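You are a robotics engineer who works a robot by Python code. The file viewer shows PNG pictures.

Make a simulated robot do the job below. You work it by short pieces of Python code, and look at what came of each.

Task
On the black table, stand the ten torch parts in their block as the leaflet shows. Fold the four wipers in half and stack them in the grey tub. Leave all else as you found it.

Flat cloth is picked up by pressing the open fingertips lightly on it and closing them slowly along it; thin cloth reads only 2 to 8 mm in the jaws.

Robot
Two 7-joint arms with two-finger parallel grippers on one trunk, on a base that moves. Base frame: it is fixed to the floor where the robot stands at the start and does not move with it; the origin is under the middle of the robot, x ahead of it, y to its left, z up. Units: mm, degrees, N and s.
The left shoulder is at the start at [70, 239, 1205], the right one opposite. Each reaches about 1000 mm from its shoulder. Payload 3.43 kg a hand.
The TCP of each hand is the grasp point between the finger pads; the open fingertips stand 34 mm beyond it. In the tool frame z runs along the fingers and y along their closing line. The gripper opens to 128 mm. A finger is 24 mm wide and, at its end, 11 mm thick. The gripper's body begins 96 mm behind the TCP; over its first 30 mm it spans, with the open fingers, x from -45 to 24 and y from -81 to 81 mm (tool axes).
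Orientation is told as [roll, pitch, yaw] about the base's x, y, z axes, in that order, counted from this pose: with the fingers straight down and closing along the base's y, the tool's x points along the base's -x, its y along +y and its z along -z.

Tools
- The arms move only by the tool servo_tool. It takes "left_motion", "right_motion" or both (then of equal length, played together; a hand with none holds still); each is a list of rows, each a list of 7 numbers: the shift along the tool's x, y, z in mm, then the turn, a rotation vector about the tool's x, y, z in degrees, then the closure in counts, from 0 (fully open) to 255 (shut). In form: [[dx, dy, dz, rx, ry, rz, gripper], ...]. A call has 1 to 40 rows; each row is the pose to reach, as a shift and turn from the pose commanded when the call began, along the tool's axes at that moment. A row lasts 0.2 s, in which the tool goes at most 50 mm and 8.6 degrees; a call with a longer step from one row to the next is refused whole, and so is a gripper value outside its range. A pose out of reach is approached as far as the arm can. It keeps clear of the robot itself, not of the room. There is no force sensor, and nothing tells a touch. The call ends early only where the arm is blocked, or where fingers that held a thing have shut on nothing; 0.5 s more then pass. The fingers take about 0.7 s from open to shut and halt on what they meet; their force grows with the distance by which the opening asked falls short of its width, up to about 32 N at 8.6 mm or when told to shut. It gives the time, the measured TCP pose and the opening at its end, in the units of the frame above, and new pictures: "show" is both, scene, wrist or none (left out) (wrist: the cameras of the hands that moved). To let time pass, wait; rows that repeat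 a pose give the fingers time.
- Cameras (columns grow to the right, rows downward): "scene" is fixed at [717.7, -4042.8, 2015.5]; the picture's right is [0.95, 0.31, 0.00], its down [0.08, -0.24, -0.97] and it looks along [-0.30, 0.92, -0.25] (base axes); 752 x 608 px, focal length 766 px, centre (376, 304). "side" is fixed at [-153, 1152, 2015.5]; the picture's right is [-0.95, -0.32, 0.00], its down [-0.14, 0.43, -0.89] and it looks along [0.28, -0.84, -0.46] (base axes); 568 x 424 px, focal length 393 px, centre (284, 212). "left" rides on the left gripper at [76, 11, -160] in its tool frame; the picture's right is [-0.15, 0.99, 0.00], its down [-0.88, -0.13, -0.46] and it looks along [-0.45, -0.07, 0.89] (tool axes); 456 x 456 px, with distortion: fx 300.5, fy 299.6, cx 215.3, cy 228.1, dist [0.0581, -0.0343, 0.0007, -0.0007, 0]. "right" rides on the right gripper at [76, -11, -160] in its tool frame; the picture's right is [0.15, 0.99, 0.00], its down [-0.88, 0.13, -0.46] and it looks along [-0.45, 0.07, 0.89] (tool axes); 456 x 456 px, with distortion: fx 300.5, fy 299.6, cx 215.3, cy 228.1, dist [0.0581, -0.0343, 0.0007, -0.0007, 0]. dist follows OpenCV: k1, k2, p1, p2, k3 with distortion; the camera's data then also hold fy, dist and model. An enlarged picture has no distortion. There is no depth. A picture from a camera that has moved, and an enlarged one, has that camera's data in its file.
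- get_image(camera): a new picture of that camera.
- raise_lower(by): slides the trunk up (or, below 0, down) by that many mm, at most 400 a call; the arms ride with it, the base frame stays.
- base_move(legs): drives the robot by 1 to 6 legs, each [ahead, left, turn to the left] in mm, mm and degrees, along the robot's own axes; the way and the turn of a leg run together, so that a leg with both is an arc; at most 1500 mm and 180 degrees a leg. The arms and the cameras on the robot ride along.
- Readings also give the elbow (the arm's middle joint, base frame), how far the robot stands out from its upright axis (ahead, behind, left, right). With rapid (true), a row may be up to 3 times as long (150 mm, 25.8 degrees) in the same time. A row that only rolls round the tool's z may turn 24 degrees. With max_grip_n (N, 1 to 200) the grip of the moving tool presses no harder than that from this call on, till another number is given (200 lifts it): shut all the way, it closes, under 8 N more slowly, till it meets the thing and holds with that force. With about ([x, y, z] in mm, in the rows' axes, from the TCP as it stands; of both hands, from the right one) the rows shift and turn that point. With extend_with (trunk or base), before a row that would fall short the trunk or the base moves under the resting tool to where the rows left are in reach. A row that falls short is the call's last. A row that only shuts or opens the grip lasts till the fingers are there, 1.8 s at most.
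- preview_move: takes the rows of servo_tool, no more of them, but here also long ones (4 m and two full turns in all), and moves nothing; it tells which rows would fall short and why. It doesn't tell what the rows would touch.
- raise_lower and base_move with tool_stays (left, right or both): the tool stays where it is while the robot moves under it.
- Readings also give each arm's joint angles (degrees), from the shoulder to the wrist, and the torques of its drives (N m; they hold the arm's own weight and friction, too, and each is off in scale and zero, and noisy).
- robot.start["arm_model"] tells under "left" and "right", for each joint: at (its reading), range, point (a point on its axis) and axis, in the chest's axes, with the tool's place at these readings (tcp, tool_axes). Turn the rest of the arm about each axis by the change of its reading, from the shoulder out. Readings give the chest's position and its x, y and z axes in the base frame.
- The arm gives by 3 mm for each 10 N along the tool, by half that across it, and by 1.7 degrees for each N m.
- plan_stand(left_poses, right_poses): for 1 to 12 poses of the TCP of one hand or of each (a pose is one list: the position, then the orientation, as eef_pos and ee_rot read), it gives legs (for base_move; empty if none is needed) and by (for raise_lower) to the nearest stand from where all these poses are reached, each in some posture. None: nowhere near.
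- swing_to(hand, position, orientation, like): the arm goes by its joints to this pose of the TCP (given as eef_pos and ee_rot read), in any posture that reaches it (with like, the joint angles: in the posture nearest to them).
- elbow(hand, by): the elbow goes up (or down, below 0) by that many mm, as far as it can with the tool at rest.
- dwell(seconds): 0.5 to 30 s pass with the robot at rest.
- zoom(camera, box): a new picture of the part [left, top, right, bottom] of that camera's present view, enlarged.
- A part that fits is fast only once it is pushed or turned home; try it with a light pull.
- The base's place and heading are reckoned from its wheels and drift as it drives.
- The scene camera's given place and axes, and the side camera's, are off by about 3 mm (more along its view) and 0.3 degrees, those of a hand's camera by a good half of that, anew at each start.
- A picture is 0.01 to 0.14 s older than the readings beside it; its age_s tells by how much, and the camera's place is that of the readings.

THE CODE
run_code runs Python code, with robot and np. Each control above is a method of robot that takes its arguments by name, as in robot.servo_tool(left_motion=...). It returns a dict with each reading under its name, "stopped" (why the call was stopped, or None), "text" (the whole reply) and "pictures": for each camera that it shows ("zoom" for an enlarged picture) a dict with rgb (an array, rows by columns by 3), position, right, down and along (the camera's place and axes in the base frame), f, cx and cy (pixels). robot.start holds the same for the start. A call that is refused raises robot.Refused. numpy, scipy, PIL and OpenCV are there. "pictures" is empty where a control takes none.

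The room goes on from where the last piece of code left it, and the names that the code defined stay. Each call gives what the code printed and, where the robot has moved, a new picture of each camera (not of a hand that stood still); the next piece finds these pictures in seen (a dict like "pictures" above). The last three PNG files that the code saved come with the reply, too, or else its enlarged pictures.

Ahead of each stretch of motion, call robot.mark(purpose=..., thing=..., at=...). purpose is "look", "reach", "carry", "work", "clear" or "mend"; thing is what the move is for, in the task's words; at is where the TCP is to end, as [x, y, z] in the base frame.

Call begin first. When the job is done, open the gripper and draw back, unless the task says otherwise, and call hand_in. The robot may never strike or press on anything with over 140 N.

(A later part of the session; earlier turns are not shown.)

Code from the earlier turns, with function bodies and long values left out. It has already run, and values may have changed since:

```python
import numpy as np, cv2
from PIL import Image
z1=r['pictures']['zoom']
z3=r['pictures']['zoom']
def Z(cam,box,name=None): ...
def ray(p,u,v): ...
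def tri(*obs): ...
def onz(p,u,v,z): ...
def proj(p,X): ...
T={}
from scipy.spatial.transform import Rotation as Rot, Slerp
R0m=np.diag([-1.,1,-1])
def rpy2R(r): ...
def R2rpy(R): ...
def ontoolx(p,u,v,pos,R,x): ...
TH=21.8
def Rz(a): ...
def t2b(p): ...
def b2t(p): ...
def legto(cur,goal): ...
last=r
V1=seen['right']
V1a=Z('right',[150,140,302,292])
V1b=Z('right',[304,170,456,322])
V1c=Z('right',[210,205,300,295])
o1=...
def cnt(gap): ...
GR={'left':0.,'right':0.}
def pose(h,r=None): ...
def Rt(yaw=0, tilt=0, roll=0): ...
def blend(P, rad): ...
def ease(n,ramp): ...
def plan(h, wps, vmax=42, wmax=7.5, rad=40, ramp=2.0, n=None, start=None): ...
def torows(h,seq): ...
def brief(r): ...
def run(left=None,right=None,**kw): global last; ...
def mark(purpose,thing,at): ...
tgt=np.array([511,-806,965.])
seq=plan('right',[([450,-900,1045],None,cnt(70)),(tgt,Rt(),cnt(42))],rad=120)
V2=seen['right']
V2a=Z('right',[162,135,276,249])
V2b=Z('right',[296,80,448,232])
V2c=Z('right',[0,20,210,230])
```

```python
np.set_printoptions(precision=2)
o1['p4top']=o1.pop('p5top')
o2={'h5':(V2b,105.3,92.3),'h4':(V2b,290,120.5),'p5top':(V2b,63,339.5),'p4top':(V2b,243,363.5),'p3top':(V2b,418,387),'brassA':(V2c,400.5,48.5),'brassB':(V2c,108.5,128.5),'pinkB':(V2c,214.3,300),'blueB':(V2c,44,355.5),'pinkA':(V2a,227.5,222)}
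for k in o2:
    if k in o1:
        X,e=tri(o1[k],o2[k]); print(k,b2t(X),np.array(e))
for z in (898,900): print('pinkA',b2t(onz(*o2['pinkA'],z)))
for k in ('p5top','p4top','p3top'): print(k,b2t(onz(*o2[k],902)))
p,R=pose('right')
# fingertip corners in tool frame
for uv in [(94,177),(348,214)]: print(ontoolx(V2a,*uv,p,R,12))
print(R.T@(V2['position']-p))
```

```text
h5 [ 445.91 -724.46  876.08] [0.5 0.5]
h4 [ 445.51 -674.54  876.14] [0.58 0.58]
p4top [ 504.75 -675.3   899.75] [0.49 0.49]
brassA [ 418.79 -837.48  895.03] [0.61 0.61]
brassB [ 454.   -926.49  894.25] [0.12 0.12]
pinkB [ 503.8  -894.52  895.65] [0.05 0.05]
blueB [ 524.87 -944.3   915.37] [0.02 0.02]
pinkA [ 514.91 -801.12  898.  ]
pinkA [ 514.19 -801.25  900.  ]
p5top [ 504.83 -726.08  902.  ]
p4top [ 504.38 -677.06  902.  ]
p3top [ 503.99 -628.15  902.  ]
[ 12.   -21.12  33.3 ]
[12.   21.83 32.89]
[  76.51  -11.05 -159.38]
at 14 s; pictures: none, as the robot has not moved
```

```python
def onX(p,u,v,X):
    o,d=ray(p,u,v); o=b2t(o); d=b2t(d); return o+d*(X-o[0])/d[0]
def onY(p,u,v,Y):
    o,d=ray(p,u,v); o=b2t(o); d=b2t(d); return o+d*(Y-o[1])/d[1]
c=b2t(onz(*o2['pinkA'],895.7)); print(c)
print('width',b2t(onz(V2a,186,190,872)),b2t(onz(V2a,268.5,190,872)))
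print('base',onX(V2a,226,117.5,c[0]-9))
def circ(c,r,n=72):
    a=np.linspace(0,2*np.pi,n); return np.array([t2b([c[0]+r*np.cos(x),c[1]+r*np.sin(x),c[2]]) for x in a])
def overlay(p,circles,name,k=2,pts=(),gain=1.0,crop=None):
    im=cv2.resize(np.clip(p['rgb']*gain,0,255).astype(np.uint8),None,fx=k,fy=k,interpolation=cv2.INTER_CUBIC)
    for c,r,*col in circles:
        q=(proj(p,circ(c,r))+OFF)*k-0.5
        cv2.polylines(im,[np.round(q*16).astype(np.int32)],False,col[0] if col else (0,255,0),1,cv2.LINE_AA,4)
    for X in pts:
        q=(proj(p,t2b(X))+OFF)*k-0.5; cv2.drawMarker(im,tuple(int(round(x)) for x in q),(0,255,255),cv2.MARKER_CROSS,12,1)
    if crop: im=im[crop[1]*k:crop[3]*k,crop[0]*k:crop[2]*k]
    if name: Image.fromarray(im).save(name)
    return im
OFF=0.0
h5=b2t(onz(*o2['h5'],876.1)); h4=b2t(onz(*o2['h4'],876.1))
overlay(V2b,[(h5,11.5),(h4,11.5),(h5-[0,0,18],11.5,(255,0,0)),(h4-[0,0,18],11.5,(255,0,0))]+[(b2t(onz(*o2[k],899.7))-[0,0,23.6],r) for k,r in (('p5top',8),('p4top',8),('p3top',5))],'a.png')
cb=b2t(onz(*o2['pinkB'],895.7)); bb=b2t(onz(*o2['brassB'],894.4)); bl=b2t(onz(*o2['blueB'],915.4))
def at(c,z): return np.array([c[0],c[1],z])
overlay(V2c,[(cb,7),(at(cb,848),9.25),(at(bb,848),8),(at(bb,880),8),(bb,5),(at(bl,848),10),(at(bl,878),10),(bl,4)],'b.png',gain=1.8)
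overlay(V2a,[(c,7),(at(c,848),9.25)],'c.png',gain=1.5)
```

```text
[ 515.73 -800.97  895.7 ]
width [ 518.21 -809.58  872.  ] [ 515.56 -791.62  872.  ]
base [ 506.73 -802.22  850.28]
at 14 s; pictures: a.png, b.png, c.png
```

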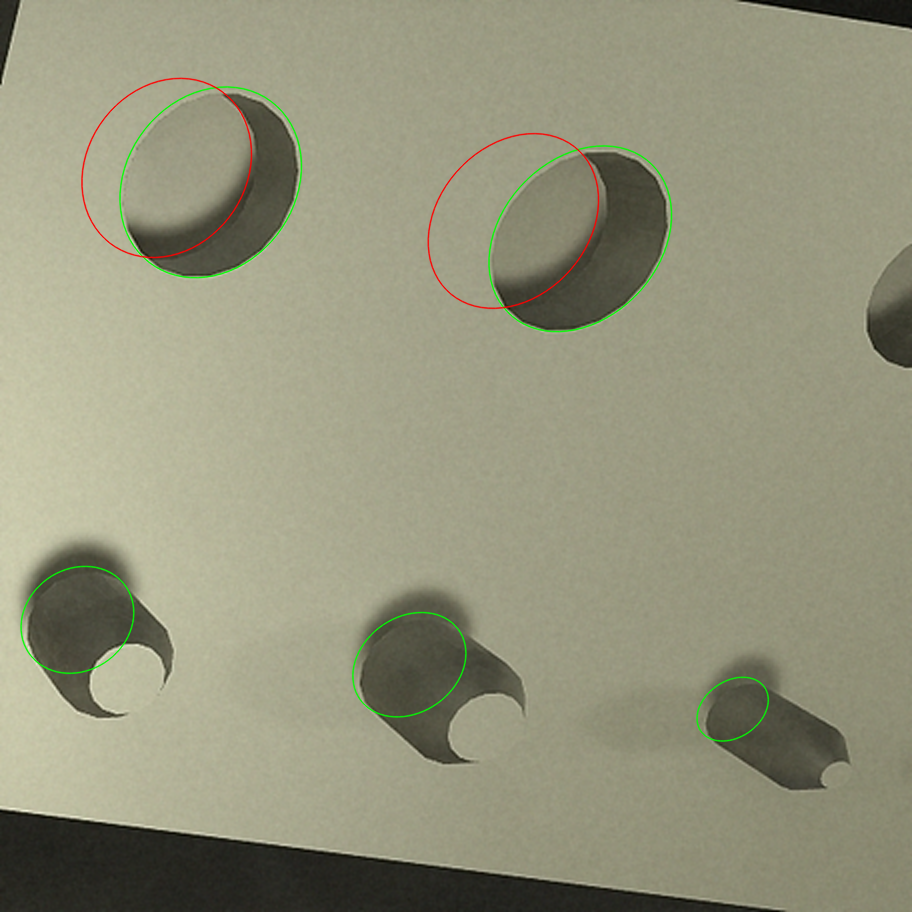

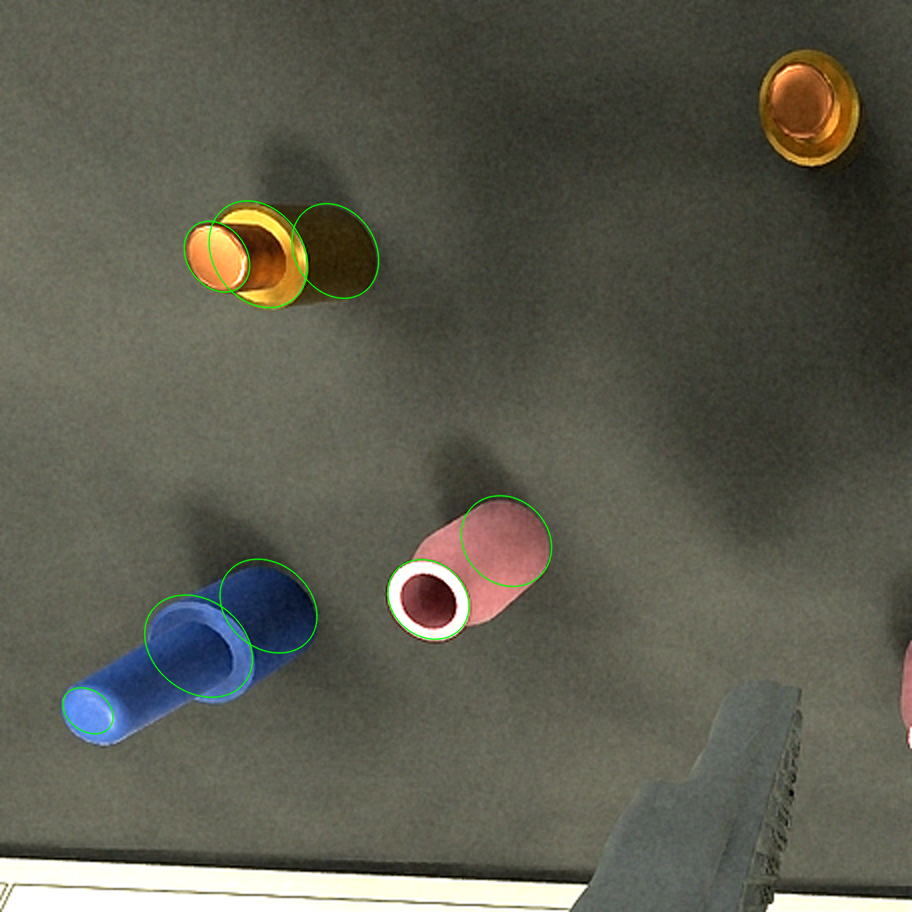

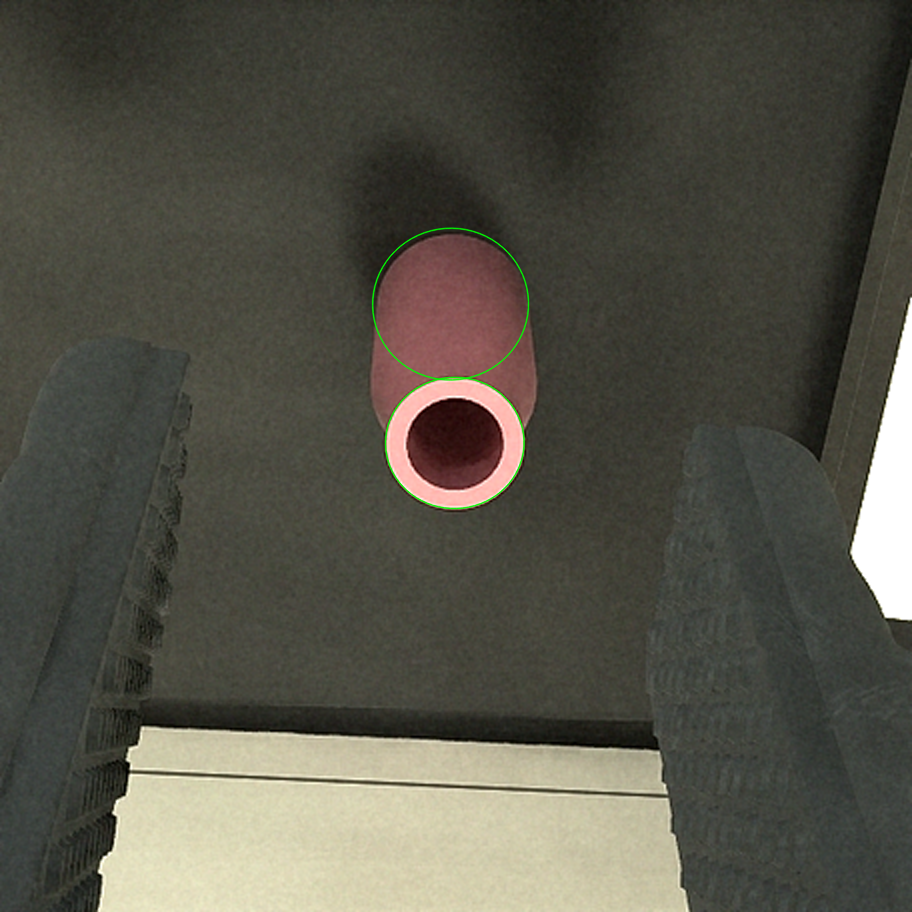

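```python
ZT=849.5; ZB=876.1
g=np.array([515.7,-801.2,ZT+12+34])
mark('reach','pink torch cup 1',g)
seq=plan('right',[(at(g,935),Rt(),cnt(38)),(g,Rt(),cnt(36))],vmax=24,rad=25,ramp=1.5)
seq+= [(seq[-1][0],seq[-1][1],255)]
r=run(right=seq,max_grip_n=20)
V3a=Z('right',[152,135,286,269])
```

```text
t=17.0 stopped=None
 left T[ 655.12 -271.51 1013.6 ] rpy[  0.1  -0.2 -21.4] gap 128.2 q[ 88.  41. -79.  85.  88. -99.  23.]
 right T[ 515.83 -801.26  895.  ] rpy[-0.1  0.  -0. ] gap 0.0 q[-62. 146.  36. 115. 100. -48.  66.]
right joints allow a turn about the tool's z of: [100.0, -230.0]
at 17 s; pictures: scene, right, side, 029_zoom.png
```

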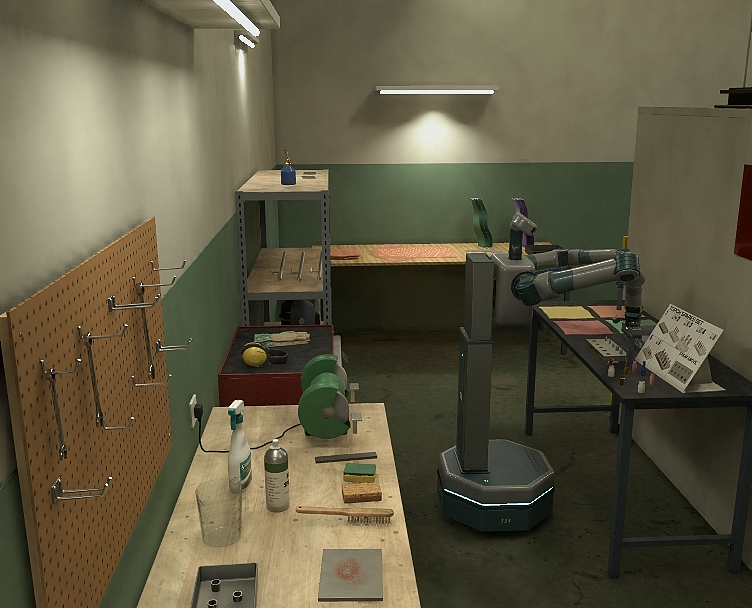

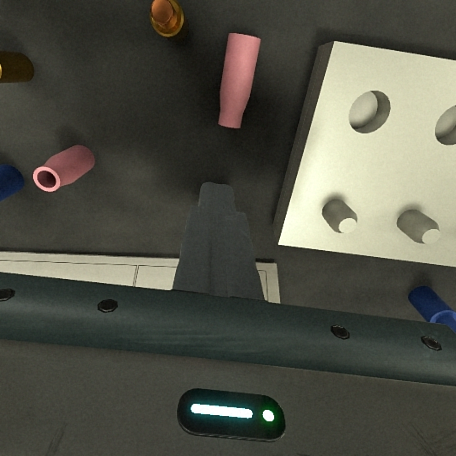

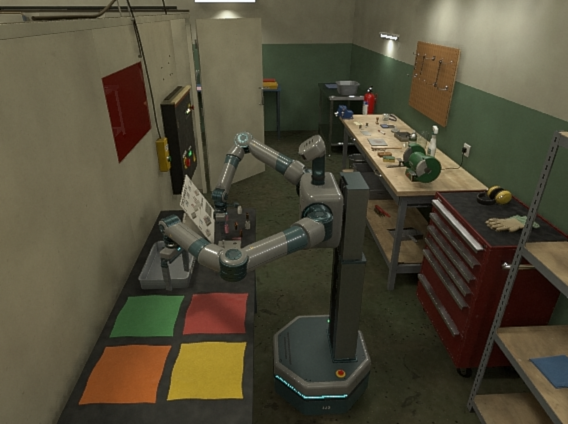

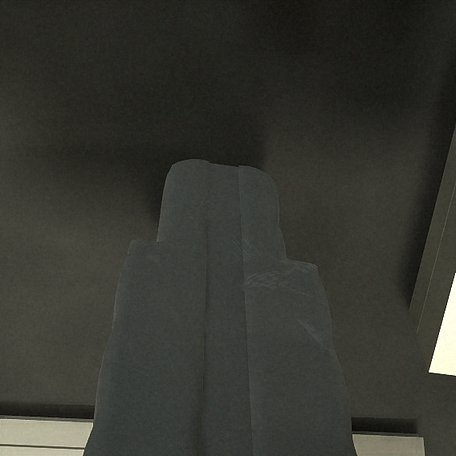

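```python
V3=seen['right']; r3=last
V3b=Z('right',[140,0,292,152]); A3=Z('scene',[580,325,660,400]); B3=Z('side',[200,196,266,272])
print(r['text'])
```

```text
time: 17.0
left_eef_pos: [709.1, -8.8, 1013.6]
left_ee_rot: [0.1, -0.2, 0.4]
left_finger_gap: 128.2
left_joint angles: [88.2, 40.7, -79.2, 85.4, 87.5, -99.2, 23.0]
left_joint torques: [28.28, 0.01, 9.15, 0.51, -0.11, -0.07, 0.16]
left_elbow: [384.0, 87.0, 1199.0]
right_eef_pos: [776.5, -552.4, 895.0]
right_ee_rot: [-0.1, 0.0, 21.8]
right_finger_gap: 0.0
right_joint angles: [-61.5, 146.2, 35.9, 114.7, 99.6, -47.8, 65.7]
right_joint torques: [22.28, 3.62, 7.2, -1.72, -0.33, 0.15, 0.06]
right_elbow: [728.0, -806.0, 1355.0]
right joints allow a turn about the tool's z of: [100.0, -230.0]
trunk travel left (down, up): [-684.0, 256.0]
robot x, y, heading: [182.9, -526.1, 21.6]
stands out: [740.0, 300.0, 570.0, 550.0]
chest position: [185.8, -524.0, 1203.1]
chest axes: [[0.9291, 0.3699, -0.0046], [-0.3699, 0.9291, -0.0002], [0.0042, 0.0018, 1.0]]
at 17 s; pictures: 031_zoom.png, 032_zoom.png, 033_zoom.png
```

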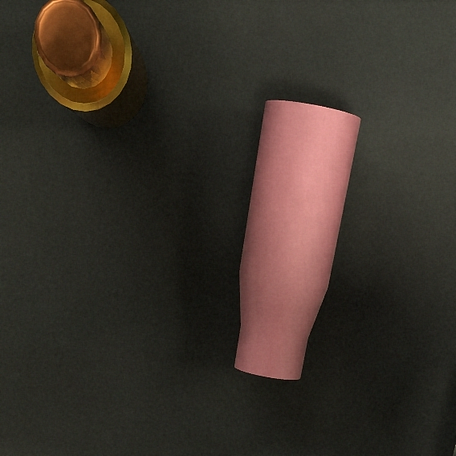

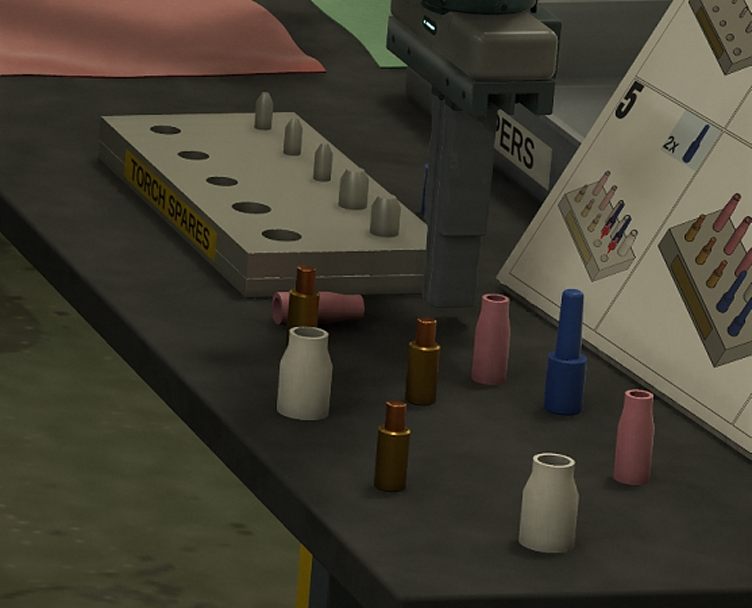

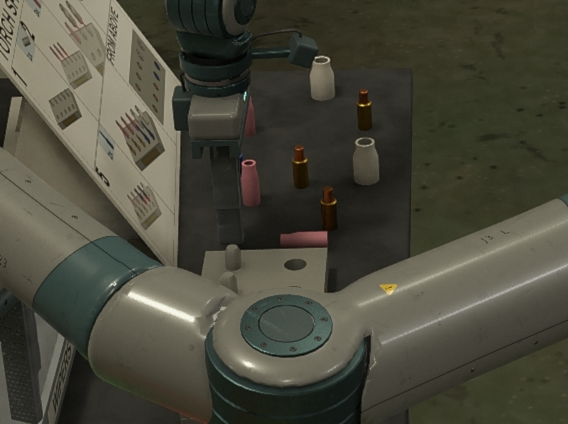

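```python
cs=[b2t(onz(V3b,*uv,ZT+9)) for uv in [(266,101),(361,119),(235,367),(301,379),(241,268),(329,285)]]
for x in cs: print(x)
base=(cs[0]+cs[1])/2; neck=(cs[2]+cs[3])/2; print(base,neck,np.linalg.norm(neck-base),np.degrees(np.arctan2(*(neck-base)[[1,0]])), np.linalg.norm(cs[0]-cs[1]),np.linalg.norm(cs[2]-cs[3]),np.linalg.norm((cs[4]+cs[5])/2-base))
# leaflet corners from the fixed cameras (offset to the hand's frame)
offs=np.array([-6.5,-7.5,-12.0])
for nm,a,b in [('botL',(105,357),(258,289)),('topL',(301,49),(130,138)),('topR',(594,193),(155,20)),('botR',(373,540),(263,156))]:
    X,e=tri((z1,*a),(z3,*b)); print(nm,b2t(X)+offs,np.array(e))
print('leaflet botL hand',b2t(onz(V3,277,263,ZT+3)))
print('block corners',b2t(onz(V3,334,42,ZB)),b2t(onz(V3,279,245,ZB)))
# arm model
AM=robot.start['arm_model']
def fk(h,q,full=False):
    m=AM[h]; Rm=np.eye(3); t=np.zeros(3); pts=[]
    for i in range(7):
        p=np.array(m['point'][i]); a=np.array(m['axis'][i]); a=a/np.linalg.norm(a)
        pts.append(Rm@p+t)
        Ri=Rot.from_rotvec(a*np.radians(q[i]-m['at'][i])).as_matrix()
        t=Rm@(p-Ri@p)+t; Rm=Rm@Ri
    tcp=Rm@np.array(m['tcp'])+t; Rr=Rm@np.array(m['tool_axes']).T
    return (tcp,Rr,np.array(pts)) if full else (tcp,Rr)
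def chest(r=None):
    r=r or last
    return np.array(r['chest position']),np.array(r['chest axes']).T
cp,cR=chest()
for M in (cR,cR.T):
    t,Rr=fk('right',last['right_joint angles']); print(cp+M@t,last['right_eef_pos'])
```

```text
[ 419.64 -807.52  858.5 ]
[ 419.84 -789.76  858.5 ]
[ 466.31 -806.1   858.5 ]
[ 466.65 -792.22  858.5 ]
[ 447.78 -807.75  858.5 ]
[ 448.25 -790.02  858.5 ]
[ 419.74 -798.64  858.5 ] [ 466.48 -799.16  858.5 ] 46.74621303755883 -0.6375343951996802 17.770114644385462 13.887068694191745 28.27515051976997
botL [ 566.49 -747.64  854.76] [3.02 3.02]
topL [ 715.59 -728.95 1111.65] [5.76 5.76]
topR [  749.14 -1150.39  1112.98] [4.2 4.2]
botR [  601.11 -1170.83   855.08] [2.75 2.75]
leaflet botL hand [ 565.32 -743.44  852.5 ]
block corners [ 417.47 -755.43  876.1 ] [ 536.02 -753.6   876.1 ]
[ 772.86 -551.75  897.5 ] [776.5, -552.4, 895.0]
[ 595.84 -948.07  901.74] [776.5, -552.4, 895.0]
at 17 s; pictures: none, as the robot has not moved
```

```python
def zt(R): return b2t(R[:,2])
def tip2tcp(tip,R): return np.array(tip,float)-34*zt(R)
Rg=Rt(tilt=36); Rp=Rt(tilt=-54)
tipg=np.array([419.7+13,-798.9,ZT+8.6])
pre=tip2tcp(tipg,Rg)-32*zt(Rg)
seq=plan('right',[([505,-800.5,925],Rt(tilt=10),cnt(20)),(pre,Rg,cnt(31))],vmax=25,wmax=7,rad=25)
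s2=plan('right',[(tip2tcp(tipg,Rg),Rg,None)],start=seq[-1])
s3=plan('right',[(tip2tcp(tipg,Rg)+[0,0,70],Rt(tilt=25),None),(tip2tcp([470,-660,950],Rt(tilt=-20)),Rt(tilt=-20),None),(tip2tcp([504,-525,925],Rp),Rp,None),(tip2tcp([504,-525,889],Rp),Rp,None)],start=s2[-1])
print(len(seq),len(s2),len(s3))
print(robot.preview_move(right_motion=torows('right',seq+s2+s3))['text'])
for p,R,g in seq: print(b2t(p+34*R[:,2]))
```

```text
7 1 15
right hand would fall short: row 5, 6, 7, 8, 9, 16, 17, 18, 19, 20, 21, 22, 23 (row 5: joint 1, 2 at its end (1 is at the shoulder); short by 7.0 mm and 6.0 degrees; another posture of the arm reaches the last pose; with extend_with the robot looks for a place from which the rows are in reach)
[ 511.71 -801.12  868.38]
[ 499.21 -800.54  881.53]
[ 487.86 -800.12  885.26]
[ 477.64 -799.79  886.3 ]
[ 466.53 -799.42  885.71]
[ 455.87 -799.05  884.43]
[ 451.51 -798.9   883.99]
at 17 s; pictures: scene, side
```

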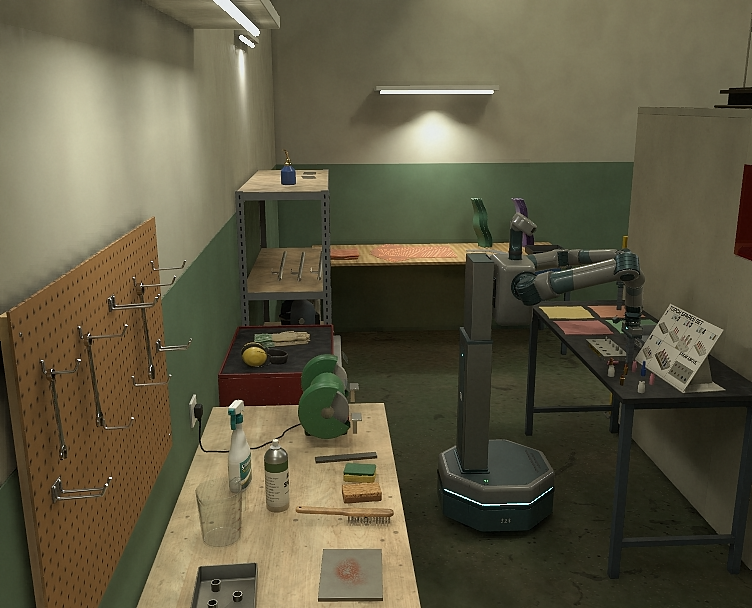

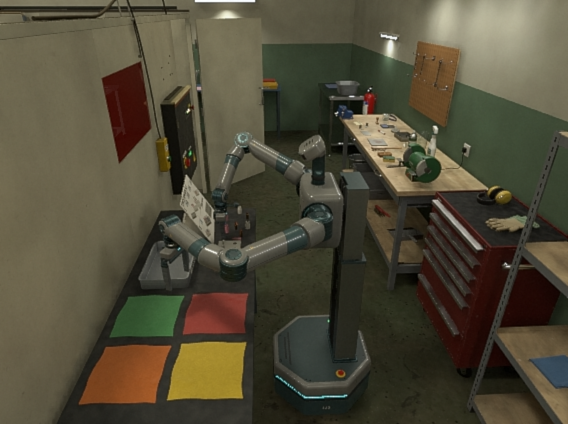

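```python
from scipy.optimize import least_squares
def ik(h,p,R,q0,w=0.002,cpR=None,ez=None):
    cp,cR=cpR or chest()
    pc=cR.T@(p-cp); Rc=cR.T@R; rg=np.array(AM[h]['range'])
    def f(q):
        t,Rr,pts=fk(h,q,True)
        e=[t-pc,Rot.from_matrix(Rc.T@Rr).as_rotvec(degrees=True)*4,w*(q-q0)]
        if ez is not None: e.append([0.05*(pts[3][2]-ez)])
        return np.concatenate(e)
    s=least_squares(f,np.clip(q0,rg[:,0]+1.1,rg[:,1]-1.1),bounds=(rg[:,0]+1,rg[:,1]-1))
    return s.x,np.linalg.norm(s.fun[:6])
np.set_printoptions(precision=1)
qreg=np.array([90,45,-90,100,90,-90,0.])
for nm,p,R in [('grasp',tip2tcp(tipg,Rg),Rg),('place',tip2tcp([504,-525,889],Rp),Rp),('p1',[504,-525,922],Rt()),('h1',[445,-525,915],Rt()),('whiteB',[438,-1135,900],Rt()),('brassC',[390,-1053,900],Rt()),('blueA',[580,-615,900],Rt())]:
    for ez in (0,100,-100):
        best=None
        for q0 in ([90,45,-90,100,90,-90,0],[90,45,90,100,-90,-90,0],[90,45,-90,100,-90,90,0],[90,45,90,100,90,90,0]):
            q,e=ik('right',t2b(p),R,np.array(q0,float),ez=ez)
            if e<1: print(nm,ez,q,round(e,2),'elbow',fk('right',q,True)[2][3].round())
```

```text
grasp 0 [  91.6   39.5 -112.5   96.4  118.3  -90.1   51. ] 0.0 elbow [ 416. -486.   -0.]
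grasp 0 [  91.6   39.5 -112.5   96.4  -61.7   90.1 -129. ] 0.0 elbow [ 416. -487.   -0.]
grasp 100 [ 108.4   28.7 -142.4   96.4  135.8  -72.5   37.7] 0.0 elbow [ 439. -426.  100.]
grasp 100 [ 108.4   28.8 -142.3   96.4  -44.2   72.5 -142.2] 0.0 elbow [ 439. -426.  100.]
grasp -100 [  71.8   41.4  -82.2   96.4  106.1 -107.6   58.2] 0.0 elbow [ 393. -497. -100.]
grasp -100 [  71.8   41.5  -82.1   96.4  -73.9  107.6 -121.8] 0.0 elbow [ 393. -497. -100.]
place 0 [  91.9   -0.5 -121.5  129.6   33.  -105.   137.6] 0.0 elbow [ 494. -206.   -0.]
place 0 [  91.9   -0.4 -121.5  129.6 -147.   105.   -42.4] 0.0 elbow [ 494. -206.    0.]
place 100 [ 106.8  -12.1 -134.4  129.6   41.   -91.   156.1] 0.0 elbow [ 468. -125.  100.]
place 100 [ 106.8  -12.  -134.3  129.6 -139.    91.   -23.9] 0.0 elbow [ 468. -125.  100.]
place -100 [  77.7    6.2 -108.7  129.6   22.4 -114.   119.5] 0.01 elbow [ 483. -253.  -99.]
place -100 [  77.8    6.2 -108.7  129.6 -157.6  114.   -60.5] 0.01 elbow [ 483. -253.  -99.]
p1 0 [ 90.2  13.  -97.3 102.4  88.6 -82.8  89.4] 0.0 elbow [ 490. -302.   -0.]
p1 0 [ 90.2  13.  -97.2 102.4 -91.4  82.8 -90.6] 0.0 elbow [ 490. -302.   -0.]
p1 100 [ 105.1    8.6 -116.3  102.4  100.6  -63.9   87.8] 0.0 elbow [ 482. -272.  100.]
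p1 100 [ 105.1    8.6 -116.3  102.4  -79.4   63.9  -92.2] 0.0 elbow [ 482. -272.  100.]
p1 -100 [  75.1   12.4  -78.3  102.4   77.4 -101.    87.1] 0.0 elbow [ 479. -299. -100.]
p1 -100 [  75.1   12.5  -78.3  102.4 -102.6  101.   -92.9] 0.0 elbow [ 479. -299. -100.]
h1 0 [ 90.3  13.  -98.7 112.4  86.9 -81.8  99.5] 0.0 elbow [ 490. -302.   -0.]
h1 0 [ 90.3  13.1 -98.7 112.4 -93.1  81.8 -80.5] 0.0 elbow [ 490. -303.   -0.]
h1 100 [ 105.     8.5 -115.7  112.4   95.8  -63.    99. ] 0.0 elbow [ 482. -272.  100.]
h1 100 [ 105.     8.6 -115.7  112.4  -84.2   63.   -81. ] 0.0 elbow [ 482. -272.  100.]
h1 -100 [ 75.4  13.1 -81.8 112.4  78.5 -99.6  97.2] 0.0 elbow [ 478. -303. -100.]
h1 -100 [  75.4   13.1  -81.8  112.4 -101.5   99.7  -82.8] 0.0 elbow [ 478. -303. -100.]
whiteB 0 [  95.8   84.3 -107.   104.1   87.9  -78.8   19.8] 0.0 elbow [ 140. -661.   -0.]
whiteB 0 [  90.5   -2.7  101.3  104.1  -87.7  -79.1 -101.6] 0.0 elbow [ 495. -249.   -0.]
whiteB 0 [  95.8   84.3 -107.   104.1  -92.1   78.8 -160.2] 0.0 elbow [ 140. -661.   -0.]
whiteB 0 [ 90.5  -2.8 101.2 104.1  92.3  79.1  78.4] 0.0 elbow [ 495. -249.   -0.]
whiteB 100 [ 129.5   81.  -146.   104.1   91.7  -72.2   19.8] 0.18 elbow [ 148. -657.   35.]
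whiteB 100 [ 105.2    2.5  117.5  104.1  -99.5  -59.7 -100.3] 0.0 elbow [ 481. -284.  100.]
whiteB 100 [ 129.5   81.  -146.   104.1  -88.3   72.3 -160.2] 0.18 elbow [ 148. -658.   35.]
whiteB 100 [105.2   2.4 117.5 104.1  80.5  59.8  79.7] 0.0 elbow [ 481. -284.  100.]
whiteB -100 [ 18.1  75.2 -14.9 104.1  77.3 -96.9  17.5] 0.0 elbow [ 133. -650. -100.]
whiteB -100 [ 75.8  -3.6  85.2 104.1 -77.1 -97.2 -99.2] 0.0 elbow [ 483. -243. -100.]
whiteB -100 [  18.    75.2  -14.8  104.1 -102.7   96.9 -162.5] 0.0 elbow [ 132. -650. -100.]
whiteB -100 [ 75.8  -3.6  85.2 104.1 102.9  97.2  80.8] 0.0 elbow [ 483. -243. -100.]
brassC 0 [  99.5   86.2 -111.7  121.4   84.2  -79.2   35.5] 0.0 elbow [ 126. -663.   -0.]
brassC 0 [  90.6  -12.7  102.3  121.3  -84.1  -79.4 -109.3] 0.0 elbow [ 491. -174.   -0.]
brassC 0 [  99.6   86.2 -111.7  121.4  -95.8   79.2 -144.5] 0.0 elbow [ 126. -663.   -0.]
brassC 0 [ 90.6 -12.7 102.3 121.4  95.9  79.5  70.7] 0.0 elbow [ 491. -174.   -0.]
brassC 100 [ 131.    83.8 -146.   121.3   85.6  -74.9   35.9] 0.27 elbow [ 132. -661.   24.]
brassC 100 [ 105.2   -7.4  117.7  121.4  -90.2  -60.6 -110.2] 0.0 elbow [ 483. -210.  100.]
brassC 100 [ 131.    83.8 -146.   121.3  -94.4   74.9 -144.1] 0.27 elbow [ 132. -661.   24.]
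brassC 100 [105.2  -7.5 117.7 121.4  89.8  60.7  69.8] 0.0 elbow [ 483. -210.  100.]
brassC -100 [  9.   76.1  -9.5 121.3  78.2 -96.8  32.8] 0.0 elbow [ 115. -652. -100.]
brassC -100 [  75.8  -13.8   86.7  121.3  -78.   -97.1 -106.5] 0.0 elbow [ 477. -167. -100.]
brassC -100 [   8.9   76.1   -9.4  121.4 -101.8   96.8 -147.2] 0.0 elbow [ 115. -652. -100.]
brassC -100 [ 75.8 -13.8  86.7 121.4 101.9  97.1  73.5] 0.0 elbow [ 477. -166. -100.]
blueA 0 [  90.5   21.6 -101.2   94.9   89.5  -78.9   73.2] 0.0 elbow [ 476. -365.   -0.]
blueA 0 [  90.5   21.7 -101.1   94.9  -90.5   78.9 -106.9] 0.0 elbow [ 476. -366.   -0.]
blueA 100 [ 105.9   15.4 -124.8   94.9  104.9  -59.2   70.5] 0.0 elbow [ 475. -325.  100.]
blueA 100 [ 105.9   15.4 -124.8   94.9  -75.1   59.3 -109.5] 0.0 elbow [ 474. -325.  100.]
blueA -100 [ 74.5  21.5 -77.8  94.9  76.1 -97.3  70.8] 0.0 elbow [ 463. -365. -100.]
blueA -100 [  74.5   21.5  -77.8   94.9 -103.9   97.3 -109.2] 0.0 elbow [ 463. -365. -100.]
at 17 s; pictures: none, as the robot has not moved
```

```python
cp,cR=chest()
qn=np.array(last['right_joint angles'])
pl_=[495,-800,1020]
q0,e=ik('right',t2b(pl_),Rt(),qn); print(q0,e)
for tg,Rr,like in [([480,-800,1010],Rt(tilt=30),[90,50,-110,105,110,-100,50]),([480,-800,1010],Rt(tilt=15),[100,50,-125,105,110,-90,50])]:
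    q1,e=ik('right',t2b(tg),Rr,np.array(like,float)); print(q1,e)
    for s in np.linspace(0,1,11):
        t,Rr_,pts=fk('right',q0+(q1-q0)*s,True); t=cp+cR@t; Rr_=cR@Rr_
        print(round(s,1),b2t(t),b2t(t+34*Rr_[:,2]),'wrist',b2t(cp+cR@pts[5]),'elbow',b2t(cp+cR@pts[3]))
```

```text
[-48.4 141.9  40.8 118.3 111.7 -59.1  60. ] 2.931195653781615e-05
[  98.9   41.9 -101.7   98.1  120.5 -100.6   55.9] 1.650937704101654e-05
0.0 [ 495. -800. 1020.] [ 495. -800.  986.] wrist [ 495.1 -800.  1256. ] elbow [  321.2 -1040.5  1418.3]
0.1 [ 492.1 -929.  1063.1] [ 493.7 -930.4 1029.2] wrist [ 481.2 -918.9 1298.7] elbow [  231.7 -1101.9  1435.4]
0.2 [  456.7 -1024.6  1076.5] [  458.5 -1024.6  1042.5] wrist [  444.5 -1025.   1312.2] elbow [  148.3 -1152.7  1413.9]
0.3 [  416.  -1076.4  1055.8] [  417.4 -1072.3  1022.1] wrist [  406.3 -1105.   1289.9] elbow [   86.8 -1190.6  1360.6]
0.4 [  390.8 -1082.6  1013.8] [  391.3 -1073.1   981.2] wrist [  387.3 -1149.2  1240.2] elbow [   58.8 -1213.9  1288.6]
0.5 [  388.6 -1050.    970.3] [  387.1 -1035.1   939.7] wrist [  398.6 -1153.5  1182.1] elbow [   68.9 -1221.7  1214.7]
0.6 [ 403.8 -991.7  941.3] [ 398.9 -973.2  913.2] wrist [  437.8 -1119.7  1136.6] elbow [  113.5 -1214.1  1156. ]
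0.7 [ 425.6 -923.9  933.5] [ 416.  -904.9  906.9] wrist [  491.7 -1055.1  1118.1] elbow [  182.4 -1191.9  1126.2]
0.8 [ 445.8 -862.3  944.7] [ 431.7 -846.6  918. ] wrist [ 543.4 -971.3 1129.9] elbow [  260.5 -1156.7  1132.8]
0.9 [ 462.9 -819.1  970.4] [ 446.1 -810.   942.3] wrist [ 580.2 -881.9 1165.3] elbow [  331.2 -1110.6  1176.4]
1.0 [ 480. -800. 1010.] [ 463.  -800.   980.6] wrist [ 598.1 -800.  1214.4] elbow [  379.8 -1055.9  1250.4]
[ 110.9   44.5 -113.8  109.8  114.3  -84.4   58.7] 1.7657485211078788e-05
0.0 [ 495. -800. 1020.] [ 495. -800.  986.] wrist [ 495.1 -800.  1256. ] elbow [  321.2 -1040.5  1418.3]
0.1 [ 490.5 -927.5 1064.1] [ 492.8 -928.9 1030.2] wrist [ 474.9 -917.9 1299.3] elbow [  227.6 -1101.   1439.9]
0.2 [  455.3 -1019.9  1077.3] [  458.5 -1019.8  1043.4] wrist [  432.9 -1020.2  1312.2] elbow [  140.3 -1151.3  1420. ]
0.3 [  417.4 -1066.5  1056. ] [  421.1 -1062.5  1022.4] wrist [  392.  -1093.8  1289. ] elbow [   76.9 -1189.2  1366.5]
0.4 [  397.5 -1066.1  1014.5] [  401.  -1056.9   982. ] wrist [  373.1 -1129.8  1240.5] elbow [   49.6 -1213.   1294.2]
0.5 [  400.6 -1026.3   973.9] [  402.8 -1012.    943.1] wrist [  385.1 -1125.6  1187.4] elbow [   62.6 -1221.8  1222.1]
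0.6 [ 418.3 -961.9  949.4] [ 417.7 -944.1  920.4] wrist [  422.3 -1085.3  1150.5] elbow [  110.8 -1215.8  1168.8]
0.7 [ 438.2 -891.3  944.9] [ 433.8 -873.   916.6] wrist [  469.2 -1018.7  1141.2] elbow [  181.2 -1196.   1148.2]
0.8 [ 453.4 -832.7  955.6] [ 445.4 -817.3  926.4] wrist [ 509.2 -939.2 1158.7] elbow [  256.6 -1164.   1167. ]
0.9 [ 465.5 -799.9  976.5] [ 455.7 -790.9  945.2] wrist [ 533.1 -861.9 1194. ] elbow [  318.8 -1122.   1223.5]
1.0 [ 480. -800. 1010.] [ 471.2 -800.   977.2] wrist [ 541.2 -800.  1238. ] elbow [  352.8 -1072.   1308.3]
at 17 s; pictures: none, as the robot has not moved
```

```python
mark('mend','fallen pink torch cup',[465,-800,1045])
seq=plan('right',[([505,-803,980],Rt(),cnt(20)),([440,-860,1065],Rt(),cnt(31))],rad=70)
pv=robot.preview_move(right_motion=torows('right',seq))['text']; print(pv)
if 'every row' in pv:
    r=run(right=seq)
    Rr=Rt(tilt=15); tg=t2b([465,-800,1045])
    q1,e=ik('right',tg,Rr,np.array([95,45,-105,105,110,-95,55.]),ez=0); print(q1,e)
    try:
        r=robot.swing_to(hand='right',position=tg.tolist(),orientation=R2rpy(Rr).tolist(),like=q1.tolist()); last=r; brief(r); print(r['text'])
    except robot.Refused as ex: print('refused',ex)
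```

```text
every row is in reach
t=18.9 stopped=None
 left T[ 655.3 -271.7 1013.5] rpy[  0.1  -0.1 -21.4] gap 128.2 q[ 88.  41. -79.  85.  88. -99.  23.]
 right T[ 440.6 -860.8 1065. ] rpy[ 0.2  0.1 -0.1] gap 29.9 q[-36. 131.  36. 126. 114. -66.  56.]
right joints allow a turn about the tool's z of: [130.0, -230.0]
[  88.1   46.9  -76.   111.9  107.8 -107.9   68.8] 4.244152522217001e-05
t=25.6 stopped=None
 left T[ 655.  -271.7 1013.9] rpy[  0.1  -0.2 -21.4] gap 128.2 q[  88.   41.  -79.   85.   88. -100.   23.]
 right T[ 464.9 -800.3 1045.2] rpy[-0.1 15.  -0.1] gap 29.9 q[  91.   47.  -80.  113.  109. -106.   69.]
time: 25.6
left_eef_pos: [709.0, -9.0, 1013.9]
left_ee_rot: [0.1, -0.2, 0.4]
left_finger_gap: 128.2
left_joint angles: [88.5, 40.6, -79.1, 85.3, 87.7, -99.5, 23.0]
left_joint torques: [27.45, -0.74, 9.39, 0.14, -0.22, -0.03, 0.09]
left_elbow: [384.0, 87.0, 1197.0]
right_eef_pos: [728.9, -570.4, 1045.2]
right_ee_rot: [-0.1, 15.0, 21.7]
right_finger_gap: 29.9
right_joint angles: [91.4, 47.3, -79.6, 112.7, 109.3, -105.9, 69.1]
right_joint torques: [21.89, -0.7, 9.44, -1.09, 0.14, -0.21, -0.03]
right_elbow: [734.0, -878.9, 1213.0]
trunk travel left (down, up): [-684.0, 256.0]
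robot x, y, heading: [182.9, -526.1, 21.6]
stands out: [740.0, 300.0, 570.0, 610.0]
chest position: [185.6, -524.3, 1199.4]
chest axes: [[0.9291, 0.3699, -0.0044], [-0.3699, 0.9291, 0.0], [0.0041, 0.0016, 1.0]]
at 26 s; pictures: scene, right, side
```

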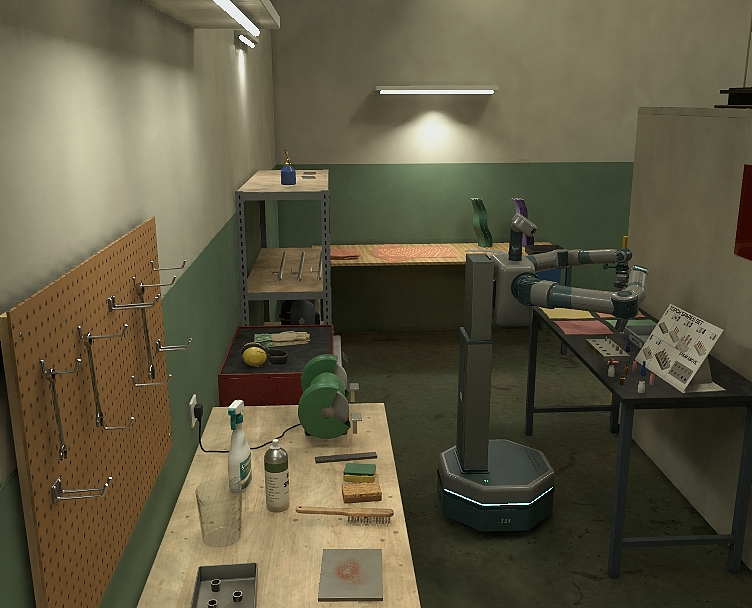

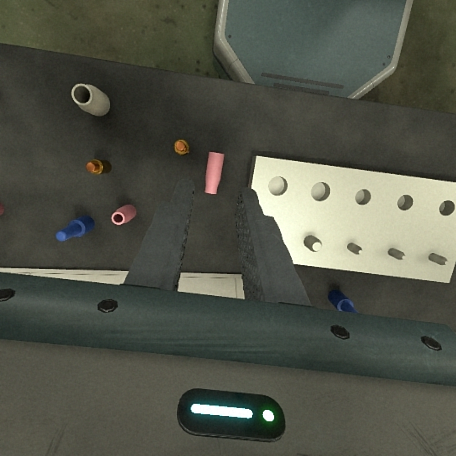

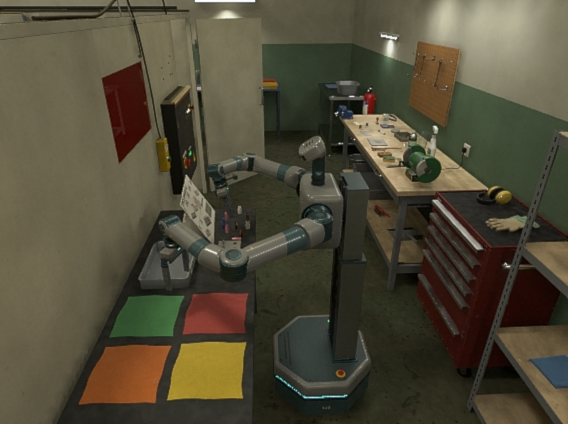

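```python
V4=seen['right']; r4=last
V4a=Z('right',[304,150,456,302]); V4b=Z('right',[150,110,302,262])
seq=plan('right',[(pre+[8,0,45],Rt(tilt=31),None),(pre,Rg,cnt(30))],vmax=35,wmax=7,rad=40)
s2=plan('right',[(tip2tcp(tipg,Rg),Rg,None)],start=seq[-1])
s3=plan('right',[(tip2tcp(tipg,Rg)+[0,0,70],Rt(tilt=25),None),(tip2tcp([470,-660,950],Rt(tilt=-20)),Rt(tilt=-20),None),(tip2tcp([504,-525,925],Rp),Rp,None),(tip2tcp([504,-525,889],Rp),Rp,None)],start=s2[-1])
pv=robot.preview_move(right_motion=torows('right',seq+s2+s3))['text']; print(len(seq),len(s2),len(s3),pv)
if 'every row' in pv:
    mark('mend','fallen pink torch cup',pre)
    r=run(right=seq)
    V5=r['pictures'].get('right'); r5=r
    V5a=Z('right',[150,110,302,262])
```

```text
6 1 15 every row is in reach
t=27.3 stopped=None
 left T[ 655.  -271.6 1013.8] rpy[  0.1  -0.2 -21.4] gap 128.2 q[ 88.  41. -80.  86.  88. -99.  23.]
 right T[ 471.8 -798.6  911.4] rpy[ 0.2 36.2  0.2] gap 29.9 q[  82.   41.  -94.   94.  113. -103.   55.]
right joints allow a turn about the tool's z of: [140.0, -230.0]
at 27 s; pictures: scene, right, side, 040_zoom.png, 041_zoom.png, 044_zoom.png
```

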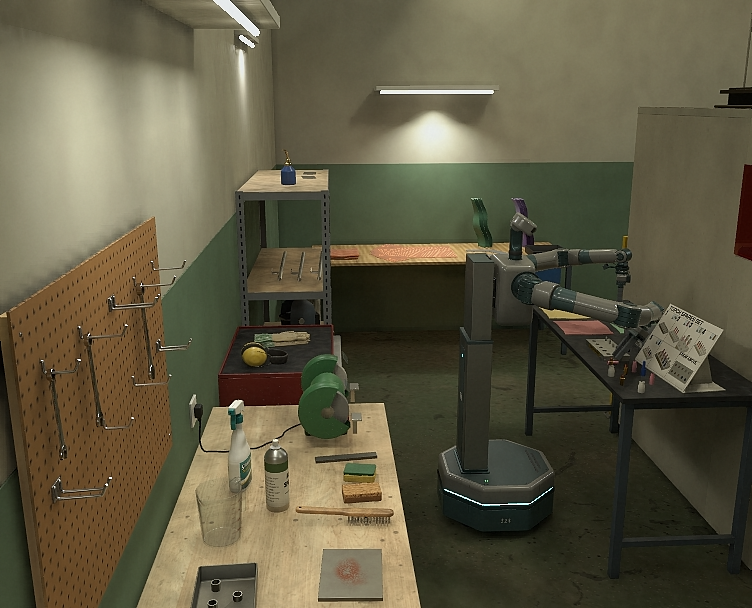

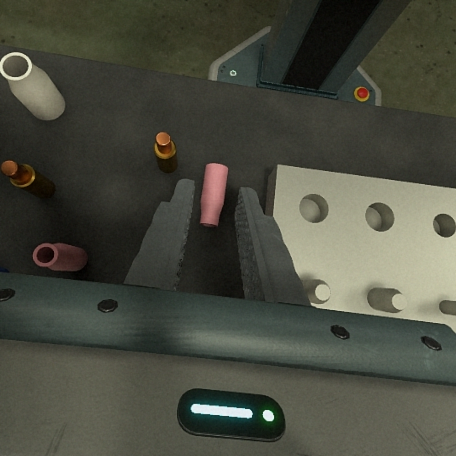

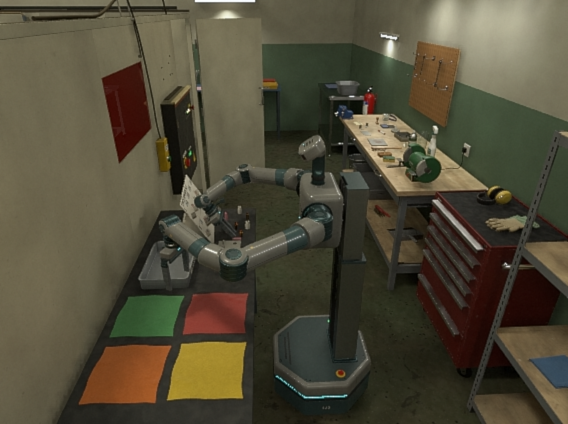

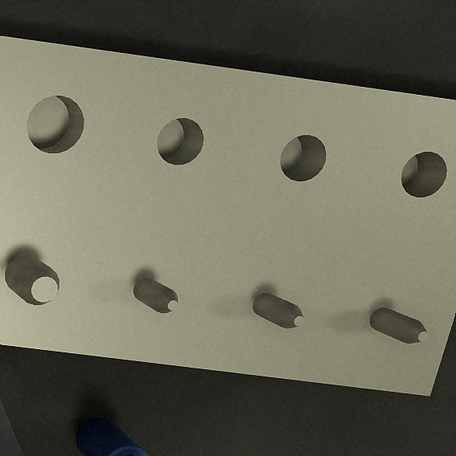

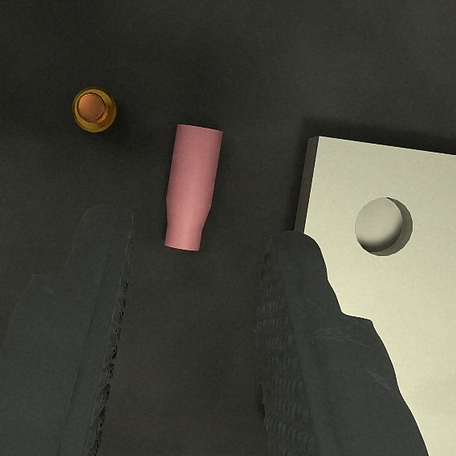

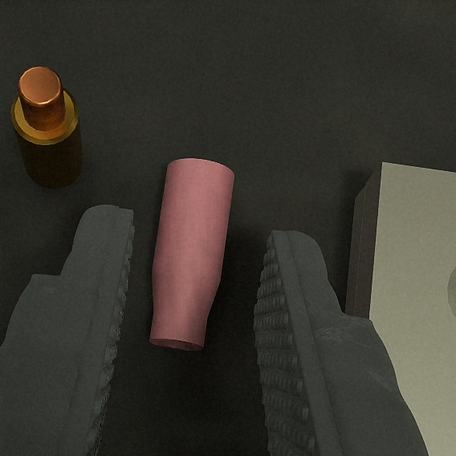

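```python
from scipy.ndimage import map_coordinates, gaussian_filter
V5b=Z('right',[285,175,437,327]); V5c=Z('right',[0,130,152,282])
def fitcirc(p,c,r,srch=2.0,n=48,fixr=False,arc=None,sign=0):
    # horizontal circle (table frame) fitted to picture edges at the height of c
    im=gaussian_filter(p['rgb'].astype(float),(0.8,0.8,0)); c=np.array(c,float)
    for it,s in enumerate((srch,srch/2,0.6)):
        a=np.linspace(0,2*np.pi,n,endpoint=False) if arc is None else np.radians(np.linspace(*arc,n))
        ts=np.linspace(-s,s,41); pts=[]; ws=[]
        for x in a:
            d=np.array([np.cos(x),np.sin(x),0]); X=c+np.outer(r+ts,d)
            q=proj(p,(Rz(TH)@X.T).T)-0.5
            if q.min()<1 or q[:,0].max()>im.shape[1]-2 or q[:,1].max()>im.shape[0]-2: continue
            v=np.stack([map_coordinates(im[:,:,k],[q[:,1],q[:,0]],order=1) for k in range(3)],1)
            gv=np.gradient(v,ts,axis=0); g=np.linalg.norm(gv,axis=1)
            if sign: g=g*(np.sign(gv.sum(1))==sign)
            g=gaussian_filter(g,1.5); i=g.argmax()
            if 0<i<40: pts.append(X[i,:2]); ws.append(min(g[i],60.))
        pts=np.array(pts); ws=np.array(ws); ws=ws/ws.max()
        f=lambda z:(np.linalg.norm(pts-z[:2],axis=1)-(r if fixr else z[2]))*ws
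        z=least_squares(f,[c[0],c[1],r],loss='cauchy',f_scale=0.15).x
        c[:2]=z[:2]; r=r if fixr else z[2]
    return c,r,float(np.median(np.abs(f(z)))),len(pts)
np.set_printoptions(precision=2)
FE={'h5':([445.9,-724.5,876.1],11),'h4':([445.5,-674.5,876.1],11),'h3':([445,-624.5,876.1],9.2),'h2':([444.7,-574.5,876.1],9.2),'h1':([444.3,-524.5,876.1],9.2),
'p5':([505.6,-724.5,898.3],4.5),'p4':([505.2,-674.5,898.3],4.5),'p3':([504.8,-624.5,898.3],1.8),'p2':([504.5,-574.5,898.3],1.8),'p1':([504.1,-524.5,898.3],1.8),
'pinkB':([503.8,-894.5,896],7),'brassA':([418.8,-837.5,894.5],4.6),'brassB':([454,-926.5,894.5],4.6)}
views={'V1a':(V1a,1),'V1b':(V1b,1),'V1c':(V1c,1),'V2b':(V2b,2),'V2c':(V2c,2),'V3b':(V3b,3),'V4a':(V4a,4),'V4b':(V4b,4),'V5a':(V5a,5),'V5b':(V5b,5),'V5c':(V5c,5)}
OBS=[]; tiles=[]
for k,(c,rr) in FE.items():
    for vn,(p,vi) in views.items():
        q=proj(p,t2b(c))
        if q.min()<22 or q.max()>436: continue
        try: cc,r_,e,n=fitcirc(p,c,rr,srch=2.0)
        except Exception as ex: continue
        print(k,vn,cc,round(r_,2),round(e,2),n); OBS.append([k,vn,proj(p,t2b(cc)),r_,e])
        im=overlay(p,[(cc,r_)],None,k=1); u,v=map(int,q); im=cv2.copyMakeBorder(im,60,60,60,60,0)[v:v+120,u:u+120].copy()
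        cv2.putText(im,k+' '+vn,(2,12),0,0.4,(255,255,0),1); tiles.append(im)
while len(tiles)%8: tiles.append(np.zeros_like(tiles[0]))
Image.fromarray(np.vstack([np.hstack(tiles[i:i+8]) for i in range(0,len(tiles),8)])).save('a.png')
```

```text
h5 V1b [ 445.82 -723.81  876.1 ] 11.1 0.06 48
h5 V2b [ 446.55 -724.77  876.1 ] 11.07 0.06 48
h5 V4b [ 446.01 -724.01  876.1 ] 11.06 0.04 48
h5 V5b [ 445.29 -725.    876.1 ] 11.02 0.03 48
h4 V1b [ 445.48 -673.76  876.1 ] 11.07 0.07 48
h4 V2b [ 446.15 -675.01  876.1 ] 11.08 0.04 48
h4 V4a [ 445.7  -674.21  876.1 ] 11.04 0.04 48
h4 V5b [ 444.93 -675.28  876.1 ] 11.03 0.04 48
h3 V4a [ 445.37 -624.39  876.1 ] 9.1 0.04 48
h2 V4a [ 445.   -574.44  876.1 ] 9.09 0.05 48
h1 V4a [ 444.68 -524.43  876.1 ] 9.08 0.05 48
p5 V1b [ 506.72 -724.65  898.3 ] 4.5 0.1 32
p5 V2b [ 506.03 -724.43  898.3 ] 4.92 0.04 48
p5 V4b [ 505.56 -723.63  898.3 ] 5.2 0.04 38
p5 V5b [ 504.71 -724.83  898.3 ] 4.93 0.04 48
p4 V1b [ 505.29 -673.5   898.3 ] 4.86 0.04 45
p4 V2b [ 505.68 -674.7   898.3 ] 4.91 0.03 47
p4 V4a [ 505.32 -674.01  898.3 ] 4.92 0.04 47
p4 V5b [ 504.4  -675.18  898.3 ] 4.94 0.03 45
p3 V2b [ 505.3  -624.91  898.3 ] 1.94 0.03 47
p3 V4a [ 504.99 -624.15  898.3 ] 1.92 0.03 46
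p2 V4a [ 504.76 -574.2   898.3 ] 1.99 0.04 48
p1 V4a [ 504.43 -524.36  898.3 ] 1.89 0.02 48
pinkB V1a [ 503.43 -894.67  896.  ] 7.0 0.05 48
pinkB V1c [ 503.37 -894.71  896.  ] 7.01 0.03 48
pinkB V2c [ 504.02 -894.44  896.  ] 6.96 0.04 48
pinkB V5c [ 502.34 -894.35  896.  ] 6.92 0.02 47
brassA V1b [ 418.95 -836.94  894.5 ] 4.39 0.08 39
brassA V2c [ 419.92 -837.77  894.5 ] 4.71 0.08 42
brassA V3b [ 419.87 -838.22  894.5 ] 4.66 0.06 33
brassA V4b [ 419.3  -836.83  894.5 ] 4.94 0.12 39
brassA V5a [ 417.87 -837.77  894.5 ] 4.41 0.08 48
brassB V1a [ 453.94 -926.23  894.5 ] 4.11 0.05 48
brassB V1c [ 453.94 -926.26  894.5 ] 4.06 0.03 47
brassB V2c [ 454.2  -926.45  894.5 ] 4.47 0.1 46
brassB V5c [ 452.58 -926.34  894.5 ] 4.71 0.07 48
at 27 s; pictures: a.png
```

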